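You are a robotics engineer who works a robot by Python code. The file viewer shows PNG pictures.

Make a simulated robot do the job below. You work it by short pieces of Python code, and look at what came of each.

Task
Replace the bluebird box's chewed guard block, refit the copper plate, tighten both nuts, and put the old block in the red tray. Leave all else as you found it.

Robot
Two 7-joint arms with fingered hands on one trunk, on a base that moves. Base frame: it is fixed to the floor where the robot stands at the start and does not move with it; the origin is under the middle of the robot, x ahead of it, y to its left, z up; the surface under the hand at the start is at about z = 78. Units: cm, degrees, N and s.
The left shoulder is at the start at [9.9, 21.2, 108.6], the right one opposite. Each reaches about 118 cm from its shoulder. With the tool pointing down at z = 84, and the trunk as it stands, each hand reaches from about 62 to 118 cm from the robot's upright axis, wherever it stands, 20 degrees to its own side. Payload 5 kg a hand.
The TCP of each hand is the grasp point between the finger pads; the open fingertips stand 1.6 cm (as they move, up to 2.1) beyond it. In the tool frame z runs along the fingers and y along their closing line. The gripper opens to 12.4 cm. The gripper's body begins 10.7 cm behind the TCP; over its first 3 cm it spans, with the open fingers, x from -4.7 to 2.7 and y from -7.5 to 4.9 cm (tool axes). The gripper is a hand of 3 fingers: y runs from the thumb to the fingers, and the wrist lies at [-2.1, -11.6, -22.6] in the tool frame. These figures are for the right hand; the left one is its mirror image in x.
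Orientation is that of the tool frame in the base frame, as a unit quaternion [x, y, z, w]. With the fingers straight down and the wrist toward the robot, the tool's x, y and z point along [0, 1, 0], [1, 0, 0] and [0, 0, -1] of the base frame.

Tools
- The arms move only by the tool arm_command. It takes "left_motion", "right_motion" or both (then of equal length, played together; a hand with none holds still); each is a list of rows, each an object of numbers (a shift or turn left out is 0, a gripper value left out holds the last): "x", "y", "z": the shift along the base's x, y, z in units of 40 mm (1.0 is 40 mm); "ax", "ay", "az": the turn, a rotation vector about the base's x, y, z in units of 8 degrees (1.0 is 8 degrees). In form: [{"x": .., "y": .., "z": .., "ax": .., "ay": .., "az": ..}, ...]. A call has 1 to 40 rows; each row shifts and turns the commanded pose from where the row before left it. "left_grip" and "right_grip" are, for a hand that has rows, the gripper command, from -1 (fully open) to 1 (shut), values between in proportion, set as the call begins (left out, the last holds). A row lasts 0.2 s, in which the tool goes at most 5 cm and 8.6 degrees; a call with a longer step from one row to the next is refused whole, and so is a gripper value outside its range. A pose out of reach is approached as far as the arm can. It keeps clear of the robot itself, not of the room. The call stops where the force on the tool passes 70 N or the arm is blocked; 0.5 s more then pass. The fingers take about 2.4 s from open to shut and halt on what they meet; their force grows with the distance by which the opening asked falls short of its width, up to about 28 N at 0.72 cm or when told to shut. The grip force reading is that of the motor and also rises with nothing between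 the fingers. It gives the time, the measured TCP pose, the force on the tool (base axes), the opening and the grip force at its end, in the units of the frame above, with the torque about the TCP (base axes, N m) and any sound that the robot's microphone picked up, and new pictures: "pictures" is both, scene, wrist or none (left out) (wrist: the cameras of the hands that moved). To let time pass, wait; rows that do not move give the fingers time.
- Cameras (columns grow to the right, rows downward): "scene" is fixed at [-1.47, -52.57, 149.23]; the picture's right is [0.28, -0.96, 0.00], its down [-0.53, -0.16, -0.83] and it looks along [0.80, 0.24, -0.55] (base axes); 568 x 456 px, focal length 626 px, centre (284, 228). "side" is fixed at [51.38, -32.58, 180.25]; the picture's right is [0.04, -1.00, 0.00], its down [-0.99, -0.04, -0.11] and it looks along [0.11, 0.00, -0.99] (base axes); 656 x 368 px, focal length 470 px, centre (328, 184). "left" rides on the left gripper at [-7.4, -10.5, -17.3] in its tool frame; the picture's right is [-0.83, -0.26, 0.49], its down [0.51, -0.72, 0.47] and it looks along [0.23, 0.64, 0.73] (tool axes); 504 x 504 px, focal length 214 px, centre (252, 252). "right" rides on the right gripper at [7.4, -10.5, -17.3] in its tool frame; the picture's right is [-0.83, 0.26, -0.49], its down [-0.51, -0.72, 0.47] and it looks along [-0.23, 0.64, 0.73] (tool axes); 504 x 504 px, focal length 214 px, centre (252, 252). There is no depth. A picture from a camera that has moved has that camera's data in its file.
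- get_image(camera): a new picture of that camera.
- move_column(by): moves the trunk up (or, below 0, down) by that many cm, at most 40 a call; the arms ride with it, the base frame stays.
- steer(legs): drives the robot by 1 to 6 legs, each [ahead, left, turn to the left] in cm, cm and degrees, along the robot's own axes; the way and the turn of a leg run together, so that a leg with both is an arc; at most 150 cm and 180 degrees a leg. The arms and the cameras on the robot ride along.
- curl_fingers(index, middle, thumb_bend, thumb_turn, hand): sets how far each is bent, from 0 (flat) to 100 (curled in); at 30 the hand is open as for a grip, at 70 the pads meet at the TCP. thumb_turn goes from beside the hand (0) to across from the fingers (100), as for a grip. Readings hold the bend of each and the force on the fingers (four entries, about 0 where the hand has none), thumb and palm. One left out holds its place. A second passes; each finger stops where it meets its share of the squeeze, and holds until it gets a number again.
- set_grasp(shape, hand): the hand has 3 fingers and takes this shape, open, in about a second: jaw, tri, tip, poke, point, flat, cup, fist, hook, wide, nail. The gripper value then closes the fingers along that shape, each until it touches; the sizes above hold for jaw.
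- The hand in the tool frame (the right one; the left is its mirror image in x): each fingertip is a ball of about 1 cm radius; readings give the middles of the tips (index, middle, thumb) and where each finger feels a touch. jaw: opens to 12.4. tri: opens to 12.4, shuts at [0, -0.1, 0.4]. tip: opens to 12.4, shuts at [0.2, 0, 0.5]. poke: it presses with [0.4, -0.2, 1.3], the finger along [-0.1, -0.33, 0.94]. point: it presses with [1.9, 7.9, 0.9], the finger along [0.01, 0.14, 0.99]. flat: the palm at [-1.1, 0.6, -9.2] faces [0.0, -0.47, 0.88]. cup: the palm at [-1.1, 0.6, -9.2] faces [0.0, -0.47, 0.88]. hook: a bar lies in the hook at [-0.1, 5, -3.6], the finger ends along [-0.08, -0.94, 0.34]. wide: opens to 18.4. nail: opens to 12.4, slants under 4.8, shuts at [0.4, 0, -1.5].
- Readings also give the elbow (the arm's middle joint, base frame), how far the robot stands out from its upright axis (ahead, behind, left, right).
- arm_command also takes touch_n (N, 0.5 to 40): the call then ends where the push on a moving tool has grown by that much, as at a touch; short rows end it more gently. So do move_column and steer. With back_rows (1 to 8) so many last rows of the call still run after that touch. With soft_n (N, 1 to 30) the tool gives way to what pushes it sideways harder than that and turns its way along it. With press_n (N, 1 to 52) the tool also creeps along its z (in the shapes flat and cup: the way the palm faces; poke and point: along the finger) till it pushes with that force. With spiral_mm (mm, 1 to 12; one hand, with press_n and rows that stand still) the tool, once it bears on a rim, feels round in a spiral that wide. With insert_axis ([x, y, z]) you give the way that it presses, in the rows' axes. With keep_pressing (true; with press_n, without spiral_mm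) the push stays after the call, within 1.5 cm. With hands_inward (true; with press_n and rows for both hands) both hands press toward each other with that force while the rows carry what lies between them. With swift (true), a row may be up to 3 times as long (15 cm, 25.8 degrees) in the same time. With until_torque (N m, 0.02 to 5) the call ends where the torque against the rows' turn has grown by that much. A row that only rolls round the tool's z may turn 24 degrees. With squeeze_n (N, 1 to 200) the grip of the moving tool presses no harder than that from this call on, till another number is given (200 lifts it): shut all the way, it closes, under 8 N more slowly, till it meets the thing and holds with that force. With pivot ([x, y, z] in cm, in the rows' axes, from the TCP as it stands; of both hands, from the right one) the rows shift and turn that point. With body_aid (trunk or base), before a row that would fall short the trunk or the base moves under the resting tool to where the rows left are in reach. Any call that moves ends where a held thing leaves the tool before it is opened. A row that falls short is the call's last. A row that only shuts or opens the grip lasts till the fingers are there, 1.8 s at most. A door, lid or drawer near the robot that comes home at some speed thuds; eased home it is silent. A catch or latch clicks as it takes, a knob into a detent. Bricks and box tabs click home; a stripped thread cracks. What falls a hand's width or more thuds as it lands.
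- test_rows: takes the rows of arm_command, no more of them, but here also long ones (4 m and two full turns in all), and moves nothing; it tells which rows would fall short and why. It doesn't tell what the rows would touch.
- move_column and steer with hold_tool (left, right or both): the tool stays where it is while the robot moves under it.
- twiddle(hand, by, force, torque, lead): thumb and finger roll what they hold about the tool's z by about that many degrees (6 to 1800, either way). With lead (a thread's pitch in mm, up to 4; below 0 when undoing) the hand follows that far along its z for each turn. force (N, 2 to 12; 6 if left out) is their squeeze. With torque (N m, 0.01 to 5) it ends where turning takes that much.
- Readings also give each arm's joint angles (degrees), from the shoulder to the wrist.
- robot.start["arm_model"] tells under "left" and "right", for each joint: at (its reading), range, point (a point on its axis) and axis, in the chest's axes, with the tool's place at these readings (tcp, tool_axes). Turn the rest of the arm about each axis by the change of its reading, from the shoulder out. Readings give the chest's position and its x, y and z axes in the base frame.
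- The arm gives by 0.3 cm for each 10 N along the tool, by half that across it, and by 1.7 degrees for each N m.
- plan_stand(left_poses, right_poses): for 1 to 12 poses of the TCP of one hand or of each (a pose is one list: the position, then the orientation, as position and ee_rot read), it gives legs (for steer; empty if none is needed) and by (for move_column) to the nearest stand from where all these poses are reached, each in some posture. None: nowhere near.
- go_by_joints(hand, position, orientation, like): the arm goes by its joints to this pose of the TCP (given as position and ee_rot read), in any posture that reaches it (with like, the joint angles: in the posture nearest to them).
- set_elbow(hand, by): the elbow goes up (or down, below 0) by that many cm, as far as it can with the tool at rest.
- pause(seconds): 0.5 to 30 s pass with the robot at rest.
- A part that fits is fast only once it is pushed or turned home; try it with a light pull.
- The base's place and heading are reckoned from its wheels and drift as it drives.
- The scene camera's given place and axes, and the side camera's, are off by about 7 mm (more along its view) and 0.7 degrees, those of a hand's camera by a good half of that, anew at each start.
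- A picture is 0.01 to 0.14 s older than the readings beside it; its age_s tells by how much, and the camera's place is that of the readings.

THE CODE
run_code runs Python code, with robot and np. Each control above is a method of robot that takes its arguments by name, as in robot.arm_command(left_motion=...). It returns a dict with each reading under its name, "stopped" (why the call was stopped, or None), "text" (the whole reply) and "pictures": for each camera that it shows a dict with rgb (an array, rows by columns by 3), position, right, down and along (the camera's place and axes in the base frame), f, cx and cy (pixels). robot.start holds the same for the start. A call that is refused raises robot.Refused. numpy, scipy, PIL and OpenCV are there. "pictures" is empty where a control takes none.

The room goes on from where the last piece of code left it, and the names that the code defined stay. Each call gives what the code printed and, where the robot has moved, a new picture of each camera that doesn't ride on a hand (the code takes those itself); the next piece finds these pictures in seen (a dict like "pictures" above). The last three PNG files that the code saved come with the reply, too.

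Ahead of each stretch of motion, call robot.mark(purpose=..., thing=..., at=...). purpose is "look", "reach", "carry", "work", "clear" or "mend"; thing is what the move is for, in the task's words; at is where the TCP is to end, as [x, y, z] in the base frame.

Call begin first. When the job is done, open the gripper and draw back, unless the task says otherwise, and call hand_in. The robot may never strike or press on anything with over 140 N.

Request:
begin()

```text
The code runs in /workdir/runs/start0.
t: 0.0
left_position: [76.69, -5.95, 109.49]
left_ee_rot: [0.707, 0.707, 0.0, 0.0]
left_wrist_force: [-0.5, 0.2, 1.4]
left_torque: [0.03, -0.01, -0.01]
left_width: 12.38
left_grasp_force: 0.0
left_shape: jaw
left_bend: [30.0, 30.0, 30.0, 97.0]
left_finger forces: [0.1, 0.1, 0.1, 0.0, 0.1, 0.1]
left_fingertips: [[-0.92, 7.11, 0.46], [1.64, 7.06, 0.51], [0.02, -7.2, 0.18]]
left_joint angles: [119.2, 14.5, -51.1, 99.6, 47.6, -115.2, 60.1]
left_elbow: [56.54, 30.24, 105.42]
right_position: [44.01, -56.03, 107.66]
right_ee_rot: [0.708, 0.707, 0.0, 0.0]
right_wrist_force: [0.3, -0.1, 0.5]
right_torque: [0.0, 0.0, -0.03]
right_width: 12.36
right_grasp_force: 0.1
right_shape: jaw
right_bend: [30.0, 30.0, 30.0, 97.0]
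right_finger forces: [0.0, 0.1, 0.0, 0.0, 0.0, 0.0]
right_fingertips: [[0.96, 7.15, 0.46], [-1.59, 7.19, 0.47], [-0.04, -7.25, 0.24]]
right_joint angles: [20.1, 68.9, 67.9, 125.8, 87.2, -107.7, 16.8]
right_elbow: [7.42, -67.09, 94.75]
trunk travel left (down, up): [-27.5, 28.8]
robot x, y, heading: [-0.23, -0.21, -0.2]
stands out: [86.2, 29.7, 38.9, 74.8]
chest position: [8.35, 0.15, 109.8]
chest axes: [[0.8074, 0.0, -0.59], [0.0, 1.0, 0.0], [0.59, 0.0, 0.8074]]
at 0 s; pictures: scene, side
```

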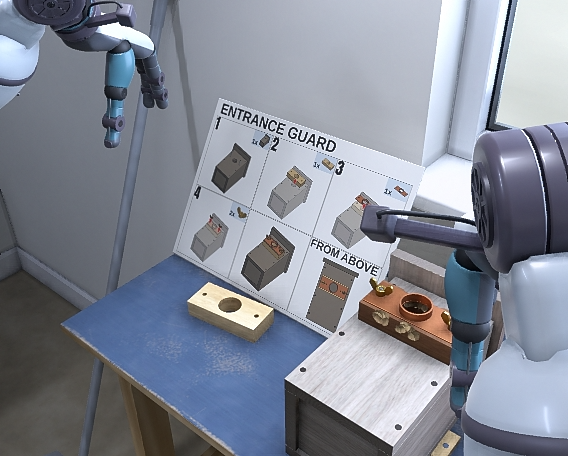

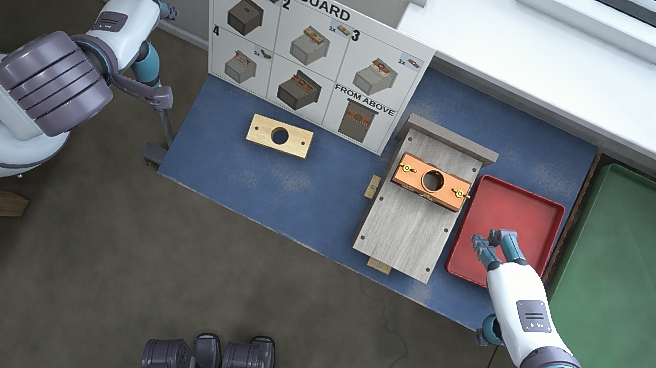

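```python
from PIL import Image
import json
print(robot.start.keys())
print(robot.start['arm_model'])
pics=robot.start['pictures']
for k,v in pics.items(): print(k,{a:b for a,b in v.items() if a!='rgb'})
def up(p,box,s,name):
    im=Image.fromarray(p['rgb'] if isinstance(p,dict) else p)
    if box: im=im.crop(box)
    im=im.resize((int(im.width*s),int(im.height*s)),Image.LANCZOS); im.save(name)
up(pics['scene'],(160,80,480,400),4,'a.png')
up(pics['side'],(330,90,600,320),5,'b.png')
L=robot.get_image(camera='left');R=robot.get_image(camera='right')
print(L.keys())
```

```text
dict_keys(['stopped', 'text', 't', 'left_position', 'left_ee_rot', 'left_wrist_force', 'left_torque', 'left_width', 'left_grasp_force', 'left_shape', 'left_bend', 'left_finger forces', 'left_fingertips', 'left_joint angles', 'left_elbow', 'right_position', 'right_ee_rot', 'right_wrist_force', 'right_torque', 'right_width', 'right_grasp_force', 'right_shape', 'right_bend', 'right_finger forces', 'right_fingertips', 'right_joint angles', 'right_elbow', 'trunk travel left (down, up)', 'robot x, y, heading', 'stands out', 'chest position', 'chest axes', 'pictures', 'arm_model'])
{'left': {'at': [119.19, 14.45, -51.08, 99.61, 47.64, -115.17, 60.09], 'range': [[-66.0, 170.0], [-23.0, 147.0], [-147.0, 147.0], [2.0, 144.0], [-164.0, 164.0], [-115.0, 115.0], [-172.0, 172.0]], 'point': [[2.0, 12.79, 0.0], [2.0, 21.17, 0.0], [14.13, 24.75, 6.78], [41.95, 30.41, 24.9], [40.96, 19.75, 34.8], [32.67, -3.81, 51.48], [37.93, -3.81, 49.88]], 'axis': [[0.0, -1.0, 0.0], [-0.4877, 0.0, 0.873], [-0.8454, -0.2496, -0.4722], [0.5163, -0.6084, -0.6028], [0.2761, 0.7845, -0.5553], [-0.2511, -0.4987, -0.8296], [-0.9571, -0.0001, 0.2898]], 'slides': [False, False, False, False, False, False, False], 'tcp': [55.32, -5.94, 40.1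], 'tool_axes': [[-0.0001, 1.0, -0.0001], [0.8074, 0.0001, 0.59], [0.59, 0.0, -0.8074]]}, 'right': {'at': [20.08, 68.87, 67.93, 125.81, 87.16, -107.7, 16.78], 'range': [[-66.0, 170.0], [-23.0, 147.0], [-147.0, 147.0], [2.0, 144.0], [-164.0, 164.0], [-115.0, 115.0], [-172.0, 172.0]], 'point': [[2.0, -12.8, 0.0], [2.0, -21.17, 0.0], [3.78, -34.56, -4.86], [8.12, -67.0, -12.82], [8.22, -66.53, 1.75], [7.42, -58.27, 30.61], [12.68, -58.27, 29.02]], 'axis': [[0.0, -1.0, 0.0], [-0.9392, 0.0, -0.3433], [0.1237, -0.9328, -0.3386], [-0.9907, -0.1355, 0.0111], [-0.0268, 0.2749, 0.9611], [0.084, -0.9574, 0.2762], [0.9571, 0.0004, -0.2897]], 'slides': [False, False, False, False, False, False, False], 'tcp': [30.07, -56.13, 19.24], 'tool_axes': [[-0.0004, 1.0, 0.0002], [0.8074, 0.0002, 0.59], [0.59, 0.0004, -0.8074]]}}
scene {'position': array([ -1.47, -52.57, 149.23]), 'right': array([ 0.2848, -0.9586,  0.    ]), 'down': array([-0.5281, -0.1569, -0.8346]), 'along': array([ 0.8   ,  0.2377, -0.5509]), 'f': 626.4, 'cx': 284.0, 'cy': 228.0, 'age_s': 0.105}
right {'position': array([ 33.52, -48.74, 124.85]), 'right': array([ 0.2605, -0.8306,  0.4921]), 'down': array([-0.7223, -0.5059, -0.4716]), 'along': array([ 0.6407, -0.2326, -0.7317]), 'f': 214.3, 'cx': 252.0, 'cy': 252.0, 'age_s': 0.016}
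left {'position': array([ 65.99, -13.36, 126.87]), 'right': array([-0.2623, -0.8299, -0.4926]), 'down': array([-0.7209,  0.5079, -0.4717]), 'along': array([ 0.6415,  0.2313, -0.7314]), 'f': 214.3, 'cx': 252.0, 'cy': 252.0, 'age_s': 0.019}
side {'position': array([ 51.38, -32.58, 180.25]), 'right': array([ 0.0436, -0.9991,  0.    ]), 'down': array([-0.9932, -0.0433, -0.1077]), 'along': array([ 0.1076,  0.0047, -0.9942]), 'f': 470.1, 'cx': 328.0, 'cy': 184.0, 'age_s': 0.097}
dict_keys(['stopped', 'text', 'taken', 'pictures'])
at 0 s; pictures: a.png, b.png
```

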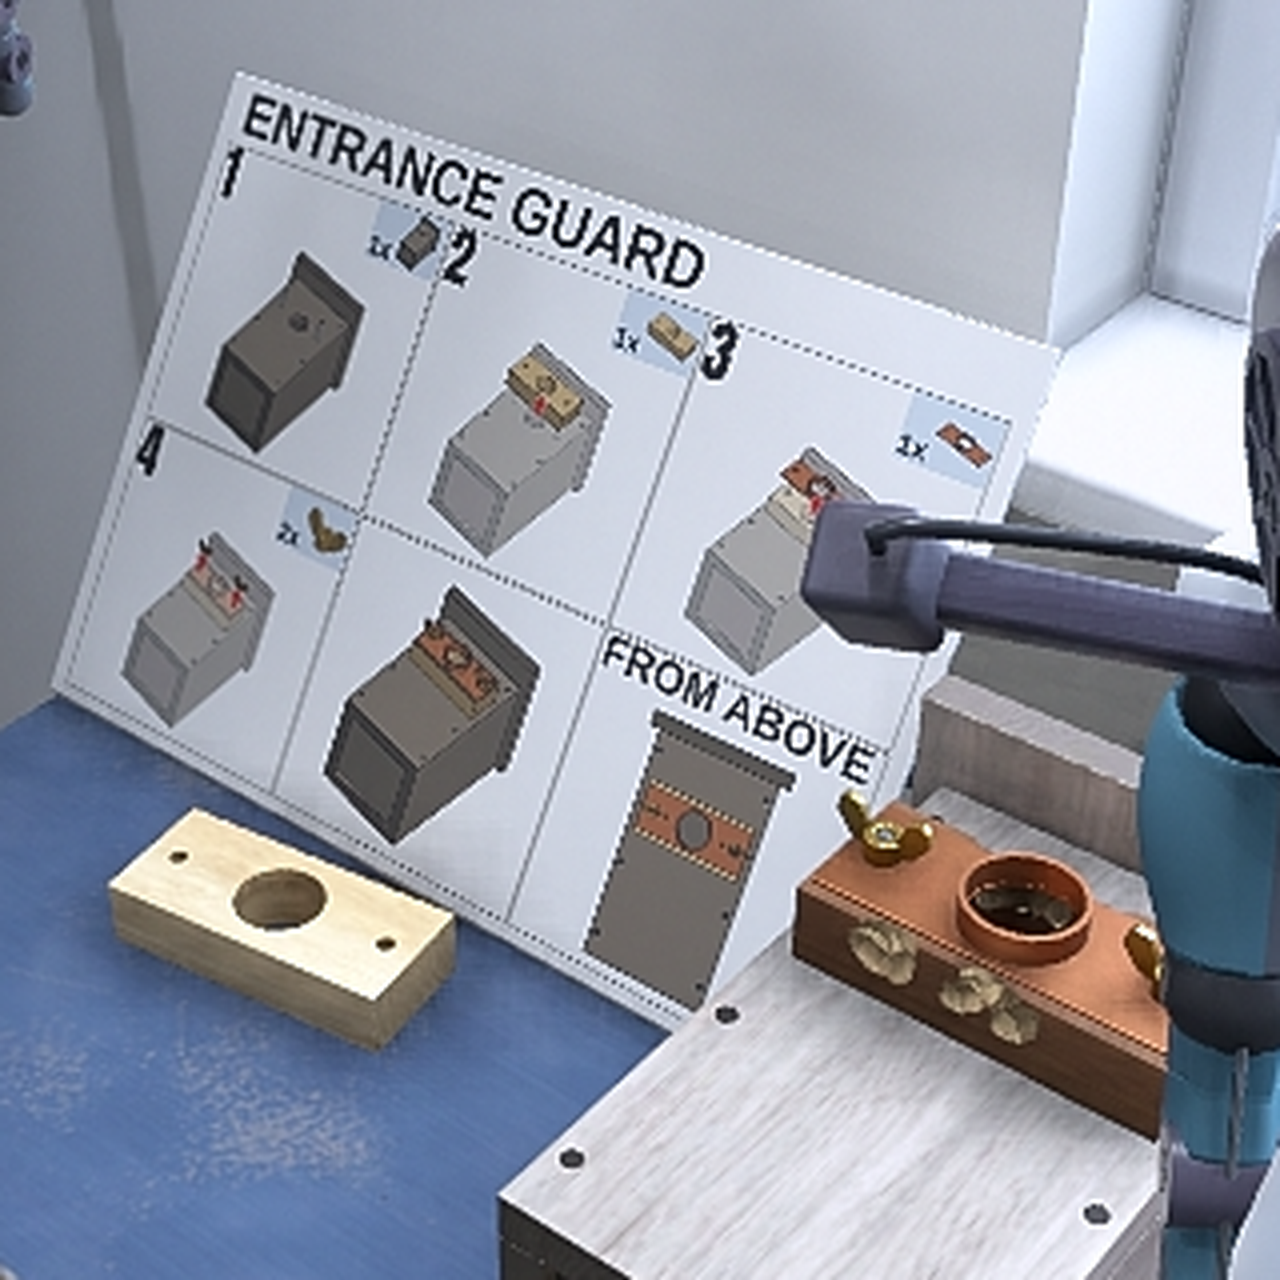

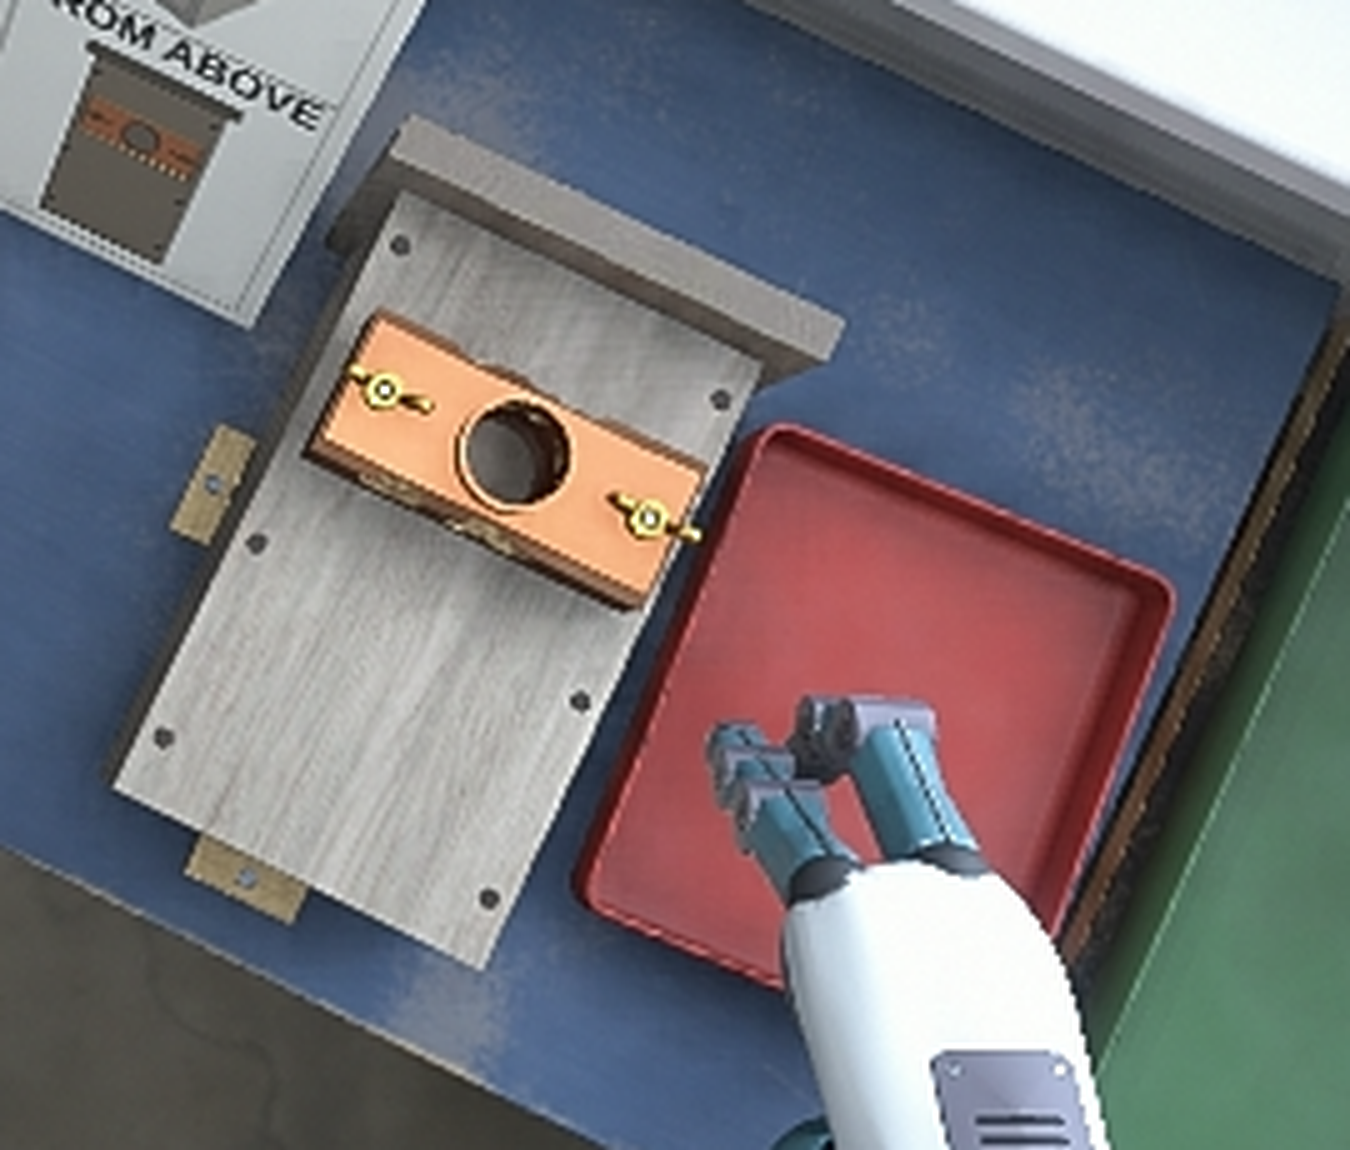

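```python
up(pics['left'],None,2,'a.png')
up(pics['right'],None,2,'b.png')
up(pics['side'],(140,0,440,220),4,'c.png')
```

```text
at 0 s; pictures: a.png, b.png, c.png
```

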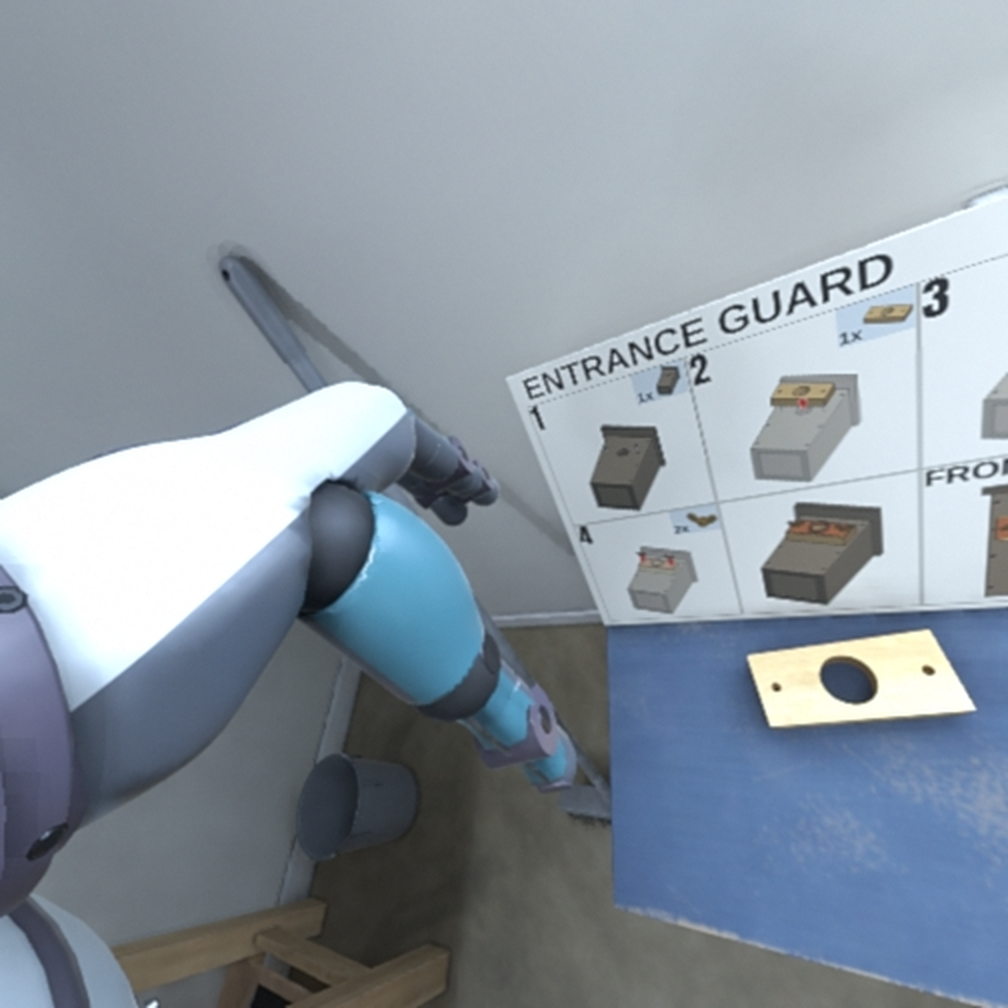

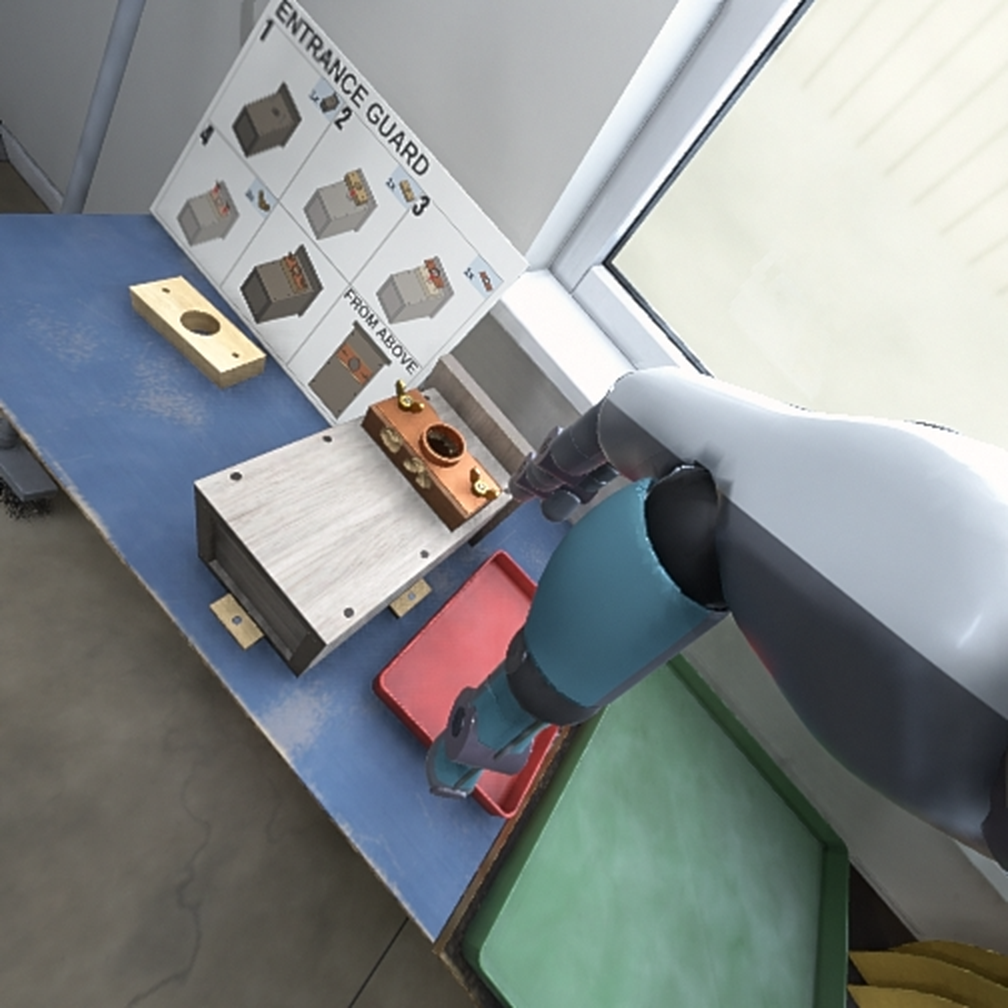

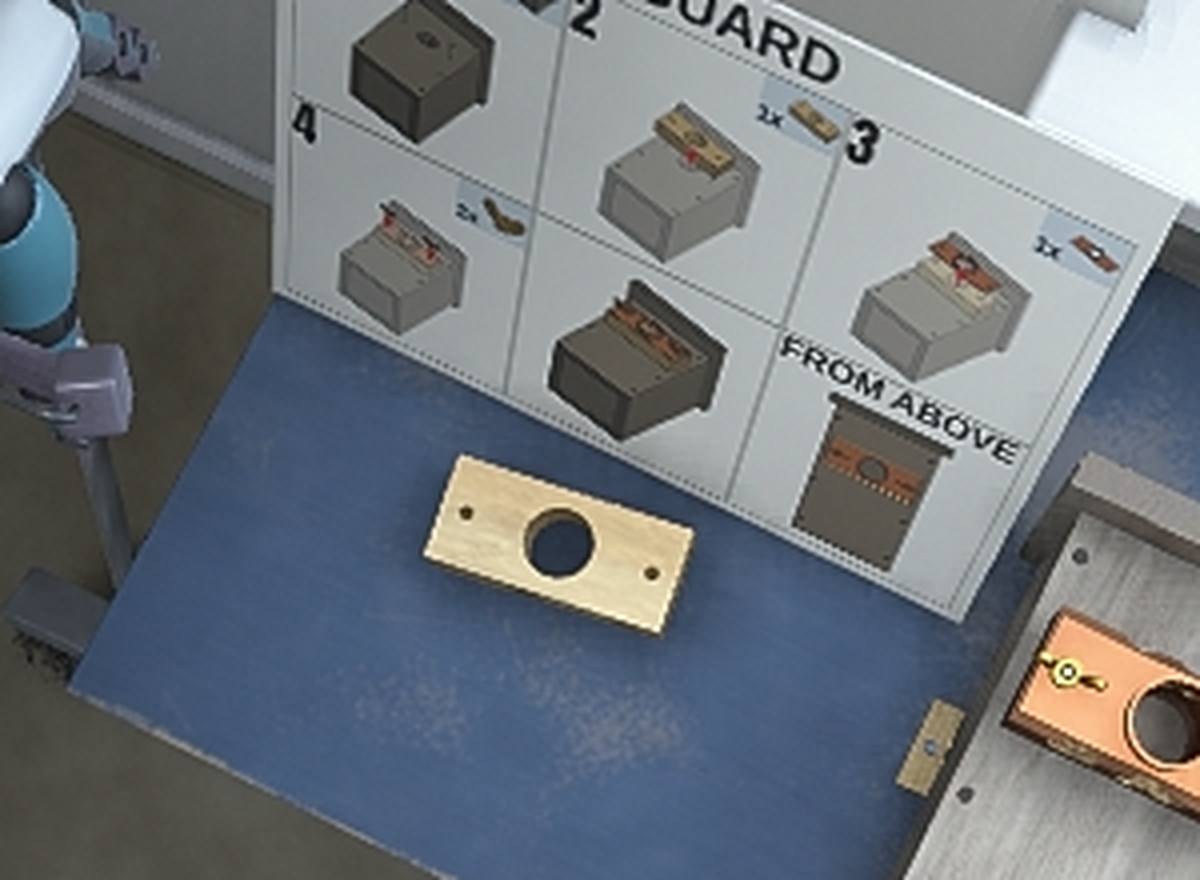

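```python
import cv2
from PIL import ImageDraw
from scipy.spatial.transform import Rotation as Ro
def shot(cam,n=4):
    ps=[robot.get_image(camera=cam)['pictures'][cam] for i in range(n)]
    p=dict(ps[-1]); p['rgb']=np.mean([q['rgb'].astype(float) for q in ps],0).round().astype(np.uint8); return p
def ray(p,u,v):
    d=np.array(p['along'])+(u-p['cx'])/p['f']*np.array(p['right'])+(v-p['cy'])/p['f']*np.array(p['down'])
    return np.array(p['position']),d/np.linalg.norm(d)
def proj(p,X):
    d=np.array(X)-p['position']; z=d@p['along']
    return np.array([p['cx']+p['f']*(d@p['right'])/z,p['cy']+p['f']*(d@p['down'])/z]).T
def onz(p,u,v,z):
    o,d=ray(p,u,v); return o+d*(z-o[2])/d[2]
def tri(obs):
    A=np.zeros((3,3));b=np.zeros(3)
    for p,u,v in obs:
        o,d=ray(p,u,v);M=np.eye(3)-np.outer(d,d);A+=M;b+=M@o
    X=np.linalg.solve(A,b)
    return X,[np.round(proj(p,X)-[u,v],1) for p,u,v in obs]
def zoom(p,box,s,name=None,step=10,pts=None):
    im=Image.fromarray(p['rgb']).crop(box); im=im.resize((int(im.width*s),int(im.height*s)),Image.BICUBIC)
    d=ImageDraw.Draw(im)
    for u in range((box[0]//step+1)*step,box[2],step):
        x=(u-box[0])*s; d.line([x,0,x,8],fill=(255,255,0)); d.text((x+2,8),str(u),fill=(255,255,0))
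    for v in range((box[1]//step+1)*step,box[3],step):
        y=(v-box[1])*s; d.line([0,y,8,y],fill=(255,255,0)); d.text((10,y-5),str(v),fill=(255,255,0))
    if pts is not None:
        for X in pts:
            u,v=proj(p,X) if len(X)==3 else X
            x=(u-box[0])*s;y=(v-box[1])*s
            d.line([x-5,y,x+5,y],fill=(0,255,0));d.line([x,y-5,x,y+5],fill=(0,255,0))
    if name: im.save(name)
    return im
P0={c:shot(c,5) for c in ['scene','side','left','right']}
zoom(P0['scene'],(345,265,465,365),10,'a.png')
zoom(P0['side'],(380,135,490,225),10,'b.png')
zoom(P0['right'],(170,180,270,275),11,'c.png')
```

```text
at 0 s; pictures: a.png, b.png, c.png
```

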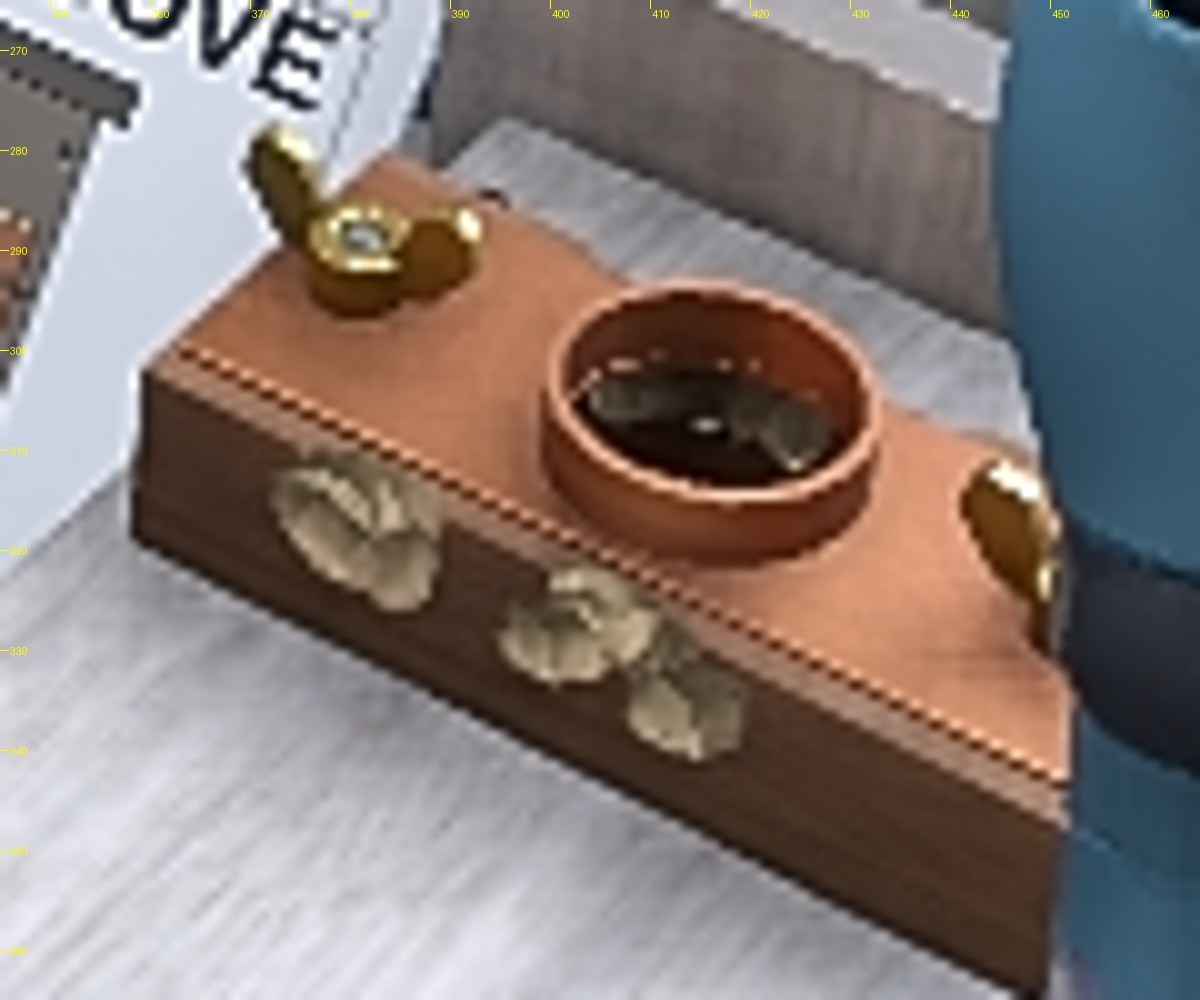

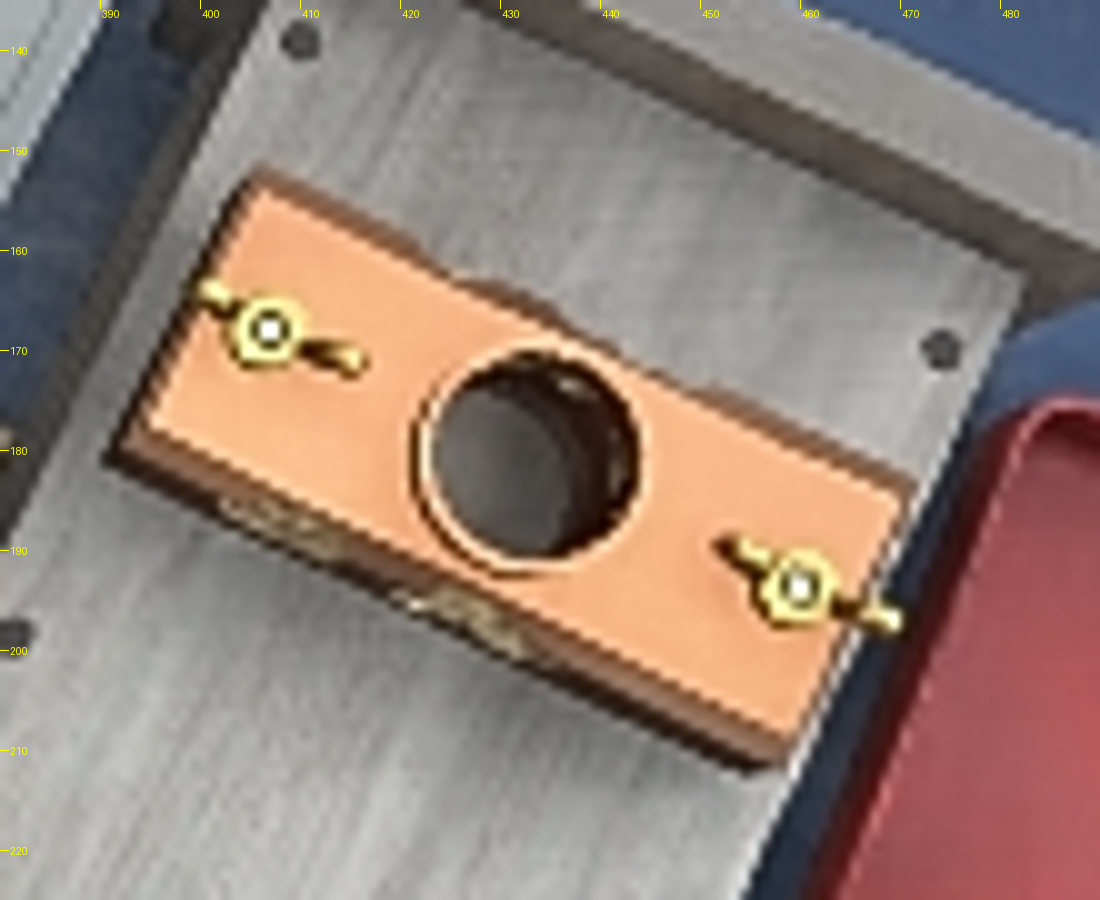

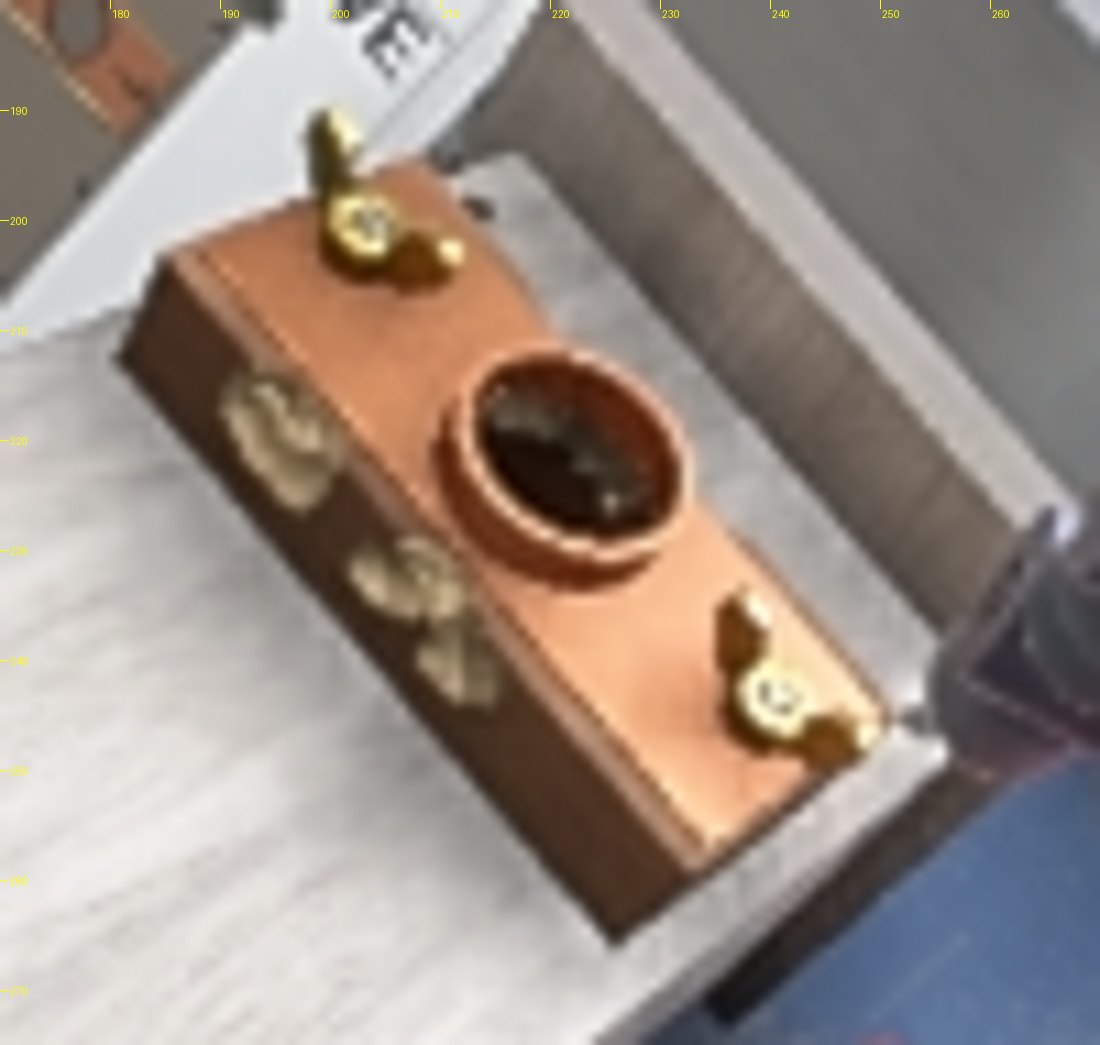

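```python
ims=[zoom(P0['scene'],(180,275,280,350),7),zoom(P0['side'],(235,100,335,175),7),zoom(P0['right'],(50,130,150,205),7),zoom(P0['left'],(365,295,500,385),5.18)]
W=Image.new('RGB',(1400,1050))
for i,im in enumerate(ims): W.paste(im,((i%2)*700,(i//2)*525))
W.save('a.png')
zoom(P0['right'],(80,170,310,420),5,'b.png')
zoom(P0['scene'],(260,300,470,456),6,'c.png')
```

```text
at 0 s; pictures: a.png, b.png, c.png
```

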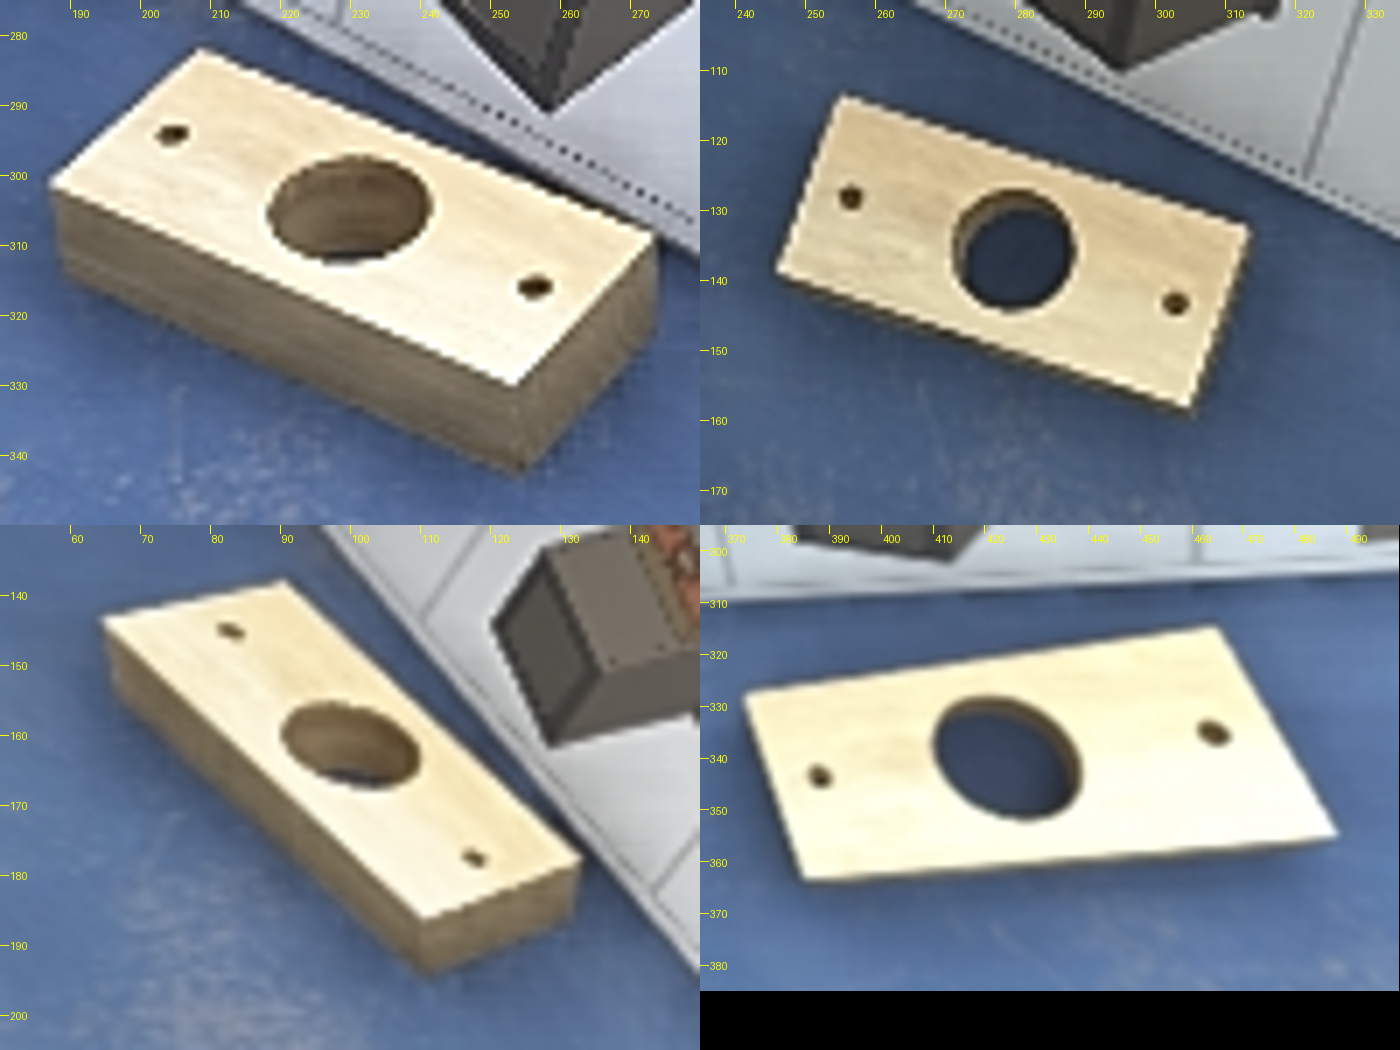

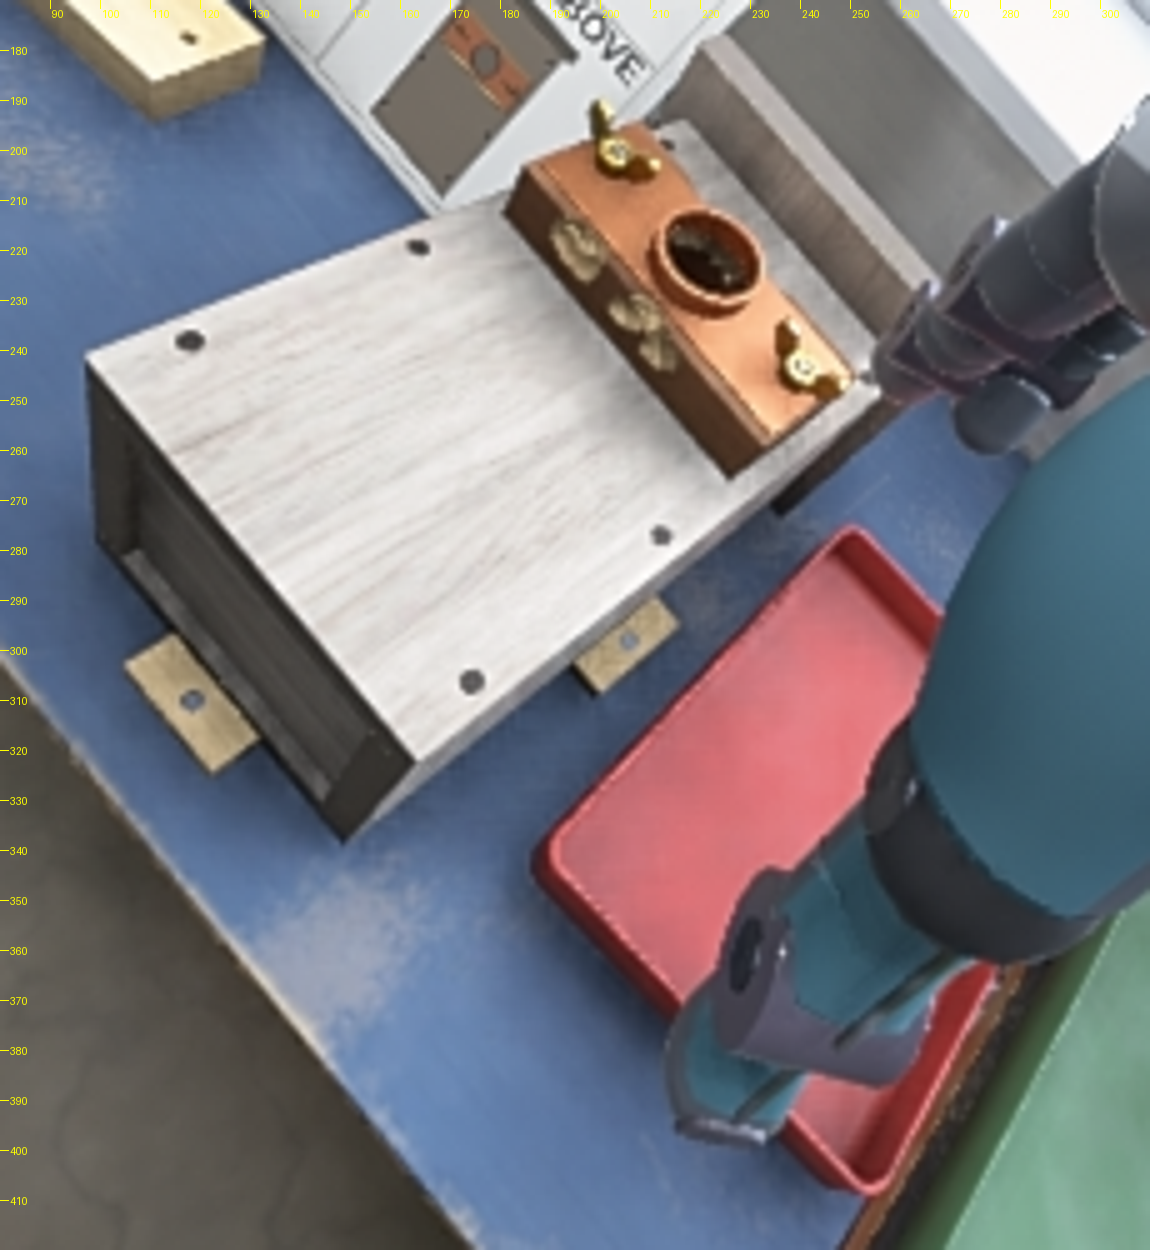

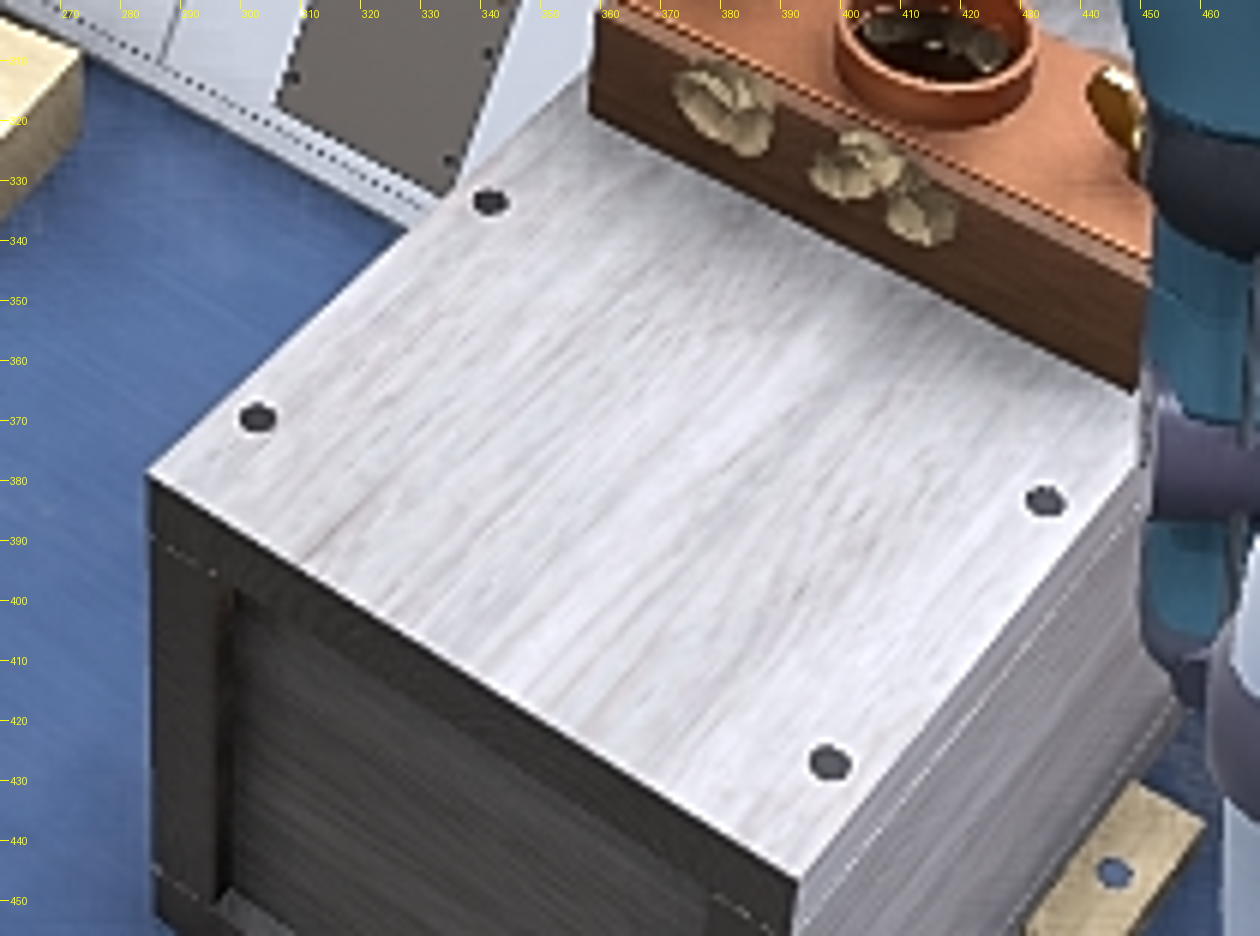

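```python
from scipy.optimize import least_squares
for c in P0: P0[c]['cam']=c
OBS=[]
def add(p,d,sig=0.4):
    for k,(u,v) in d.items(): OBS.append((p,k,u,v,sig))
add(P0['scene'],dict(nFL=(208.6,281.7),nNL=(187,301.1),nNR=(253.7,330.1),nFR=(273.9,308.4),nhL=(204.7,294.1),nhR=(256.4,316.0),nC=(230,304.9),nNRb=(254.1,343.4),
 s_nl=(303,369.7),s_ml=(341.7,333.7),s_mr=(434.2,383.5),s_nr=(398.3,427.2),c_nl=(284.2,378.7),c_nr=(393,446.7),clR=(445.8,445.5),studL=(381.5,288.7),col=(416.3,304),oNL=(359.3,302),oNLb=(358,318.7)))
add(P0['side'],dict(nFL=(255,113.3),nNL=(245.9,138.6),nNR=(305.1,158.4),nFR=(313.9,132.7),nhL=(256.6,128.1),nhR=(302.9,143.3),nC=(279.9,135.7),
 s_nl=(362.8,237.4),s_ml=(381.4,198.6),s_mr=(446,230.2),s_nr=(427.8,269.6),clN=(379.4,265.8),c_nl=(352.6,248),c_nr=(426.6,284),studL=(406.9,168),studR=(460,193.7),col=(433.5,180.5),s_fl=(410,139),oNLb=(390.2,181.2)))
add(P0['right'],dict(nFL=(90.9,137.6),nNL=(64.3,143.4),nNR=(110.6,186.6),nFR=(133.6,177.6),nhL=(83,145.1),nhR=(117.9,177.6),nC=(100.1,161.4),nNRb=(111.1,195),
 s_nl=(118,238.2),s_ml=(163.6,219.4),s_mr=(212.2,277.2),s_nr=(174.4,306.4),c_nl=(97,241.4),c_nr=(163.2,322.6),clN=(118.4,310),clR=(205.8,298.2),studL=(203.5,200.2),studR=(240.6,243.2),col=(222.3,220.6),oNL=(184.8,203.4),oNLb=(180.3,212.5),s_fl=(213.4,198.8)))
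add(P0['left'],dict(nFL=(373.3,327.6),nNL=(385.1,363.9),nNR=(488.6,354.8),nFR=(464.6,314.3),nhL=(388.2,343.5),nhR=(464.2,335.2),nC=(424.3,340)))
CAMS=['scene','side','left','right']
COR={c:np.zeros(6) for c in CAMS}
def cor(p,c6=None):
    if c6 is None: c6=COR[p['cam']]
    M=np.array([p['right'],p['down'],p['along']]).T
    U,S,Vt=np.linalg.svd(M);M=U@Vt
    q=dict(p); q['position']=np.array(p['position'])+M@c6[:3]
    M2=M@Ro.from_rotvec(np.radians(c6[3:])).as_matrix()
    q['right'],q['down'],q['along']=M2.T; return q
LEVELS=[['nFL','nNL','nNR','nFR','nhL','nhR','nC'],['s_nl','s_ml','s_mr','s_nr','s_fl'],['c_nl','c_nr','oNLb'],['studL','studR'],['clN','clR']]
EXTRA=[]
def BA(verbose=True):
    global PT
    names=sorted({o[1] for o in OBS if sum(1 for q in OBS if q[1]==o[1])>1})
    X0=[tri([(cor(p),u,v) for p,k,u,v,s in OBS if k==n])[0] for n in names]
    ids={id(o[0]):o[0] for o in OBS}
    def res(x):
        C={c:x[6*i:6*i+6] for i,c in enumerate(CAMS)}; X=dict(zip(names,x[24:].reshape(-1,3)))
        cp={i:cor(p,C[p['cam']]) for i,p in ids.items()}
        r=[]
        for p,k,u,v,s in OBS:
            if k in X: r+=list((proj(cp[id(p)],X[k])-[u,v])/s)
        for c in CAMS:
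            sc=1 if c in('scene','side') else 0.55
            r+=list(C[c]/(sc*np.array([.45,.45,.7,.45,.45,.45])))
        for g in LEVELS:
            z=np.array([X[k][2] for k in g if k in X]); r+=list((z-z.mean())/0.03)
        for f in EXTRA: r+=list(np.atleast_1d(f(X,C)))
        return np.array(r)
    s=least_squares(res,np.r_[np.concatenate([COR[c] for c in CAMS]),np.ravel(X0)],loss='soft_l1',f_scale=2)
    for i,c in enumerate(CAMS): COR[c]=s.x[6*i:6*i+6]
    PT=dict(zip(names,s.x[24:].reshape(-1,3)))
    cov=np.sqrt(np.diag(np.linalg.inv(s.jac.T@s.jac)))
    if verbose:
        print('rms',np.sqrt(np.mean(s.fun**2)))
        for c in CAMS: print(c,COR[c].round(2))
        for i,n in enumerate(names): print(n,PT[n].round(2),cov[24+3*i:27+3*i].round(2))
        for p,k,u,v,sg in OBS:
            if k in PT:
                e=proj(cor(p),PT[k])-[u,v]
                if np.abs(e).max()>2.5*sg: print('  big',p['cam'],k,e.round(1))
BA()
def ang(a,b): d=PT[a]-PT[b]; return np.degrees(np.arctan2(d[1],d[0])).round(1),np.linalg.norm(d).round(2)
for a,b in [('studL','studR'),('nhL','nhR'),('nFL','nFR'),('nNL','nNR'),('nFL','nNL'),('nFR','nNR'),('c_nl','c_nr'),('s_nl','s_nr'),('s_fl','s_nl'),('nhL','nC'),('nC','nhR'),('studL','col'),('col','studR')]: print(a,b,ang(a,b))
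```

```text
rms 0.42007886396198535
scene [-0.26  0.35  0.71 -0.54 -0.16  0.65]
side [-0.04  0.2   0.44 -0.52 -0.13 -0.19]
left [-0.23 -0.12 -0.19  0.11 -0.03  0.06]
right [ 0.13  0.13  0.11 -0.16  0.17 -0.47]
c_nl [ 48.28 -37.12  92.15] [0.24 0.2  0.4 ]
c_nr [ 42.29 -50.86  92.14] [0.23 0.23 0.4 ]
clN [ 44.36 -43.53  79.45] [0.25 0.23 0.55]
clR [ 54.12 -57.11  79.45] [0.32 0.29 0.55]
col [ 60.99 -50.77  96.38] [0.28 0.23 0.38]
nC [ 70.78 -21.17  81.11] [0.34 0.25 0.5 ]
nFL [ 75.45 -15.55  81.11] [0.37 0.28 0.5 ]
nFR [ 71.9  -28.36  81.1 ] [0.34 0.23 0.5 ]
nNL [ 69.79 -13.97  81.1 ] [0.33 0.28 0.5 ]
nNR [ 66.24 -26.79  81.09] [0.31 0.23 0.5 ]
nNRb [ 66.66 -26.61  77.75] [0.5  0.3  0.69]
nhL [ 72.25 -16.15  81.1 ] [0.35 0.27 0.5 ]
nhR [ 69.43 -26.19  81.1 ] [0.33 0.24 0.5 ]
oNL [ 60.75 -43.65  95.23] [0.65 0.24 0.68]
oNLb [ 60.98 -43.57  92.15] [0.28 0.22 0.4 ]
s_fl [ 69.17 -47.09  92.15] [0.32 0.24 0.4 ]
s_ml [ 57.63 -42.08  92.14] [0.26 0.21 0.4 ]
s_mr [ 52.32 -54.26  92.15] [0.25 0.25 0.4 ]
s_nl [ 50.27 -38.88  92.15] [0.24 0.2  0.4 ]
s_nr [ 44.95 -51.07  92.15] [0.23 0.23 0.4 ]
studL [ 63.04 -46.04  96.17] [0.28 0.22 0.38]
studR [ 58.87 -55.59  96.17] [0.27 0.26 0.38]
studL studR (np.float64(66.4), np.float64(10.42))
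nhL nhR (np.float64(74.3), np.float64(10.43))
nFL nFR (np.float64(74.5), np.float64(13.29))
nNL nNR (np.float64(74.5), np.float64(13.3))
nFL nNL (np.float64(-15.6), np.float64(5.87))
nFR nNR (np.float64(-15.5), np.float64(5.87))
c_nl c_nr (np.float64(66.4), np.float64(14.99))
s_nl s_nr (np.float64(66.4), np.float64(13.3))
s_fl s_nl (np.float64(-23.5), np.float64(20.6))
nhL nC (np.float64(73.8), np.float64(5.23))
nC nhR (np.float64(74.8), np.float64(5.19))
studL col (np.float64(66.5), np.float64(5.16))
col studR (np.float64(66.3), np.float64(5.27))
at 0 s; pictures: none, as the robot has not moved
```

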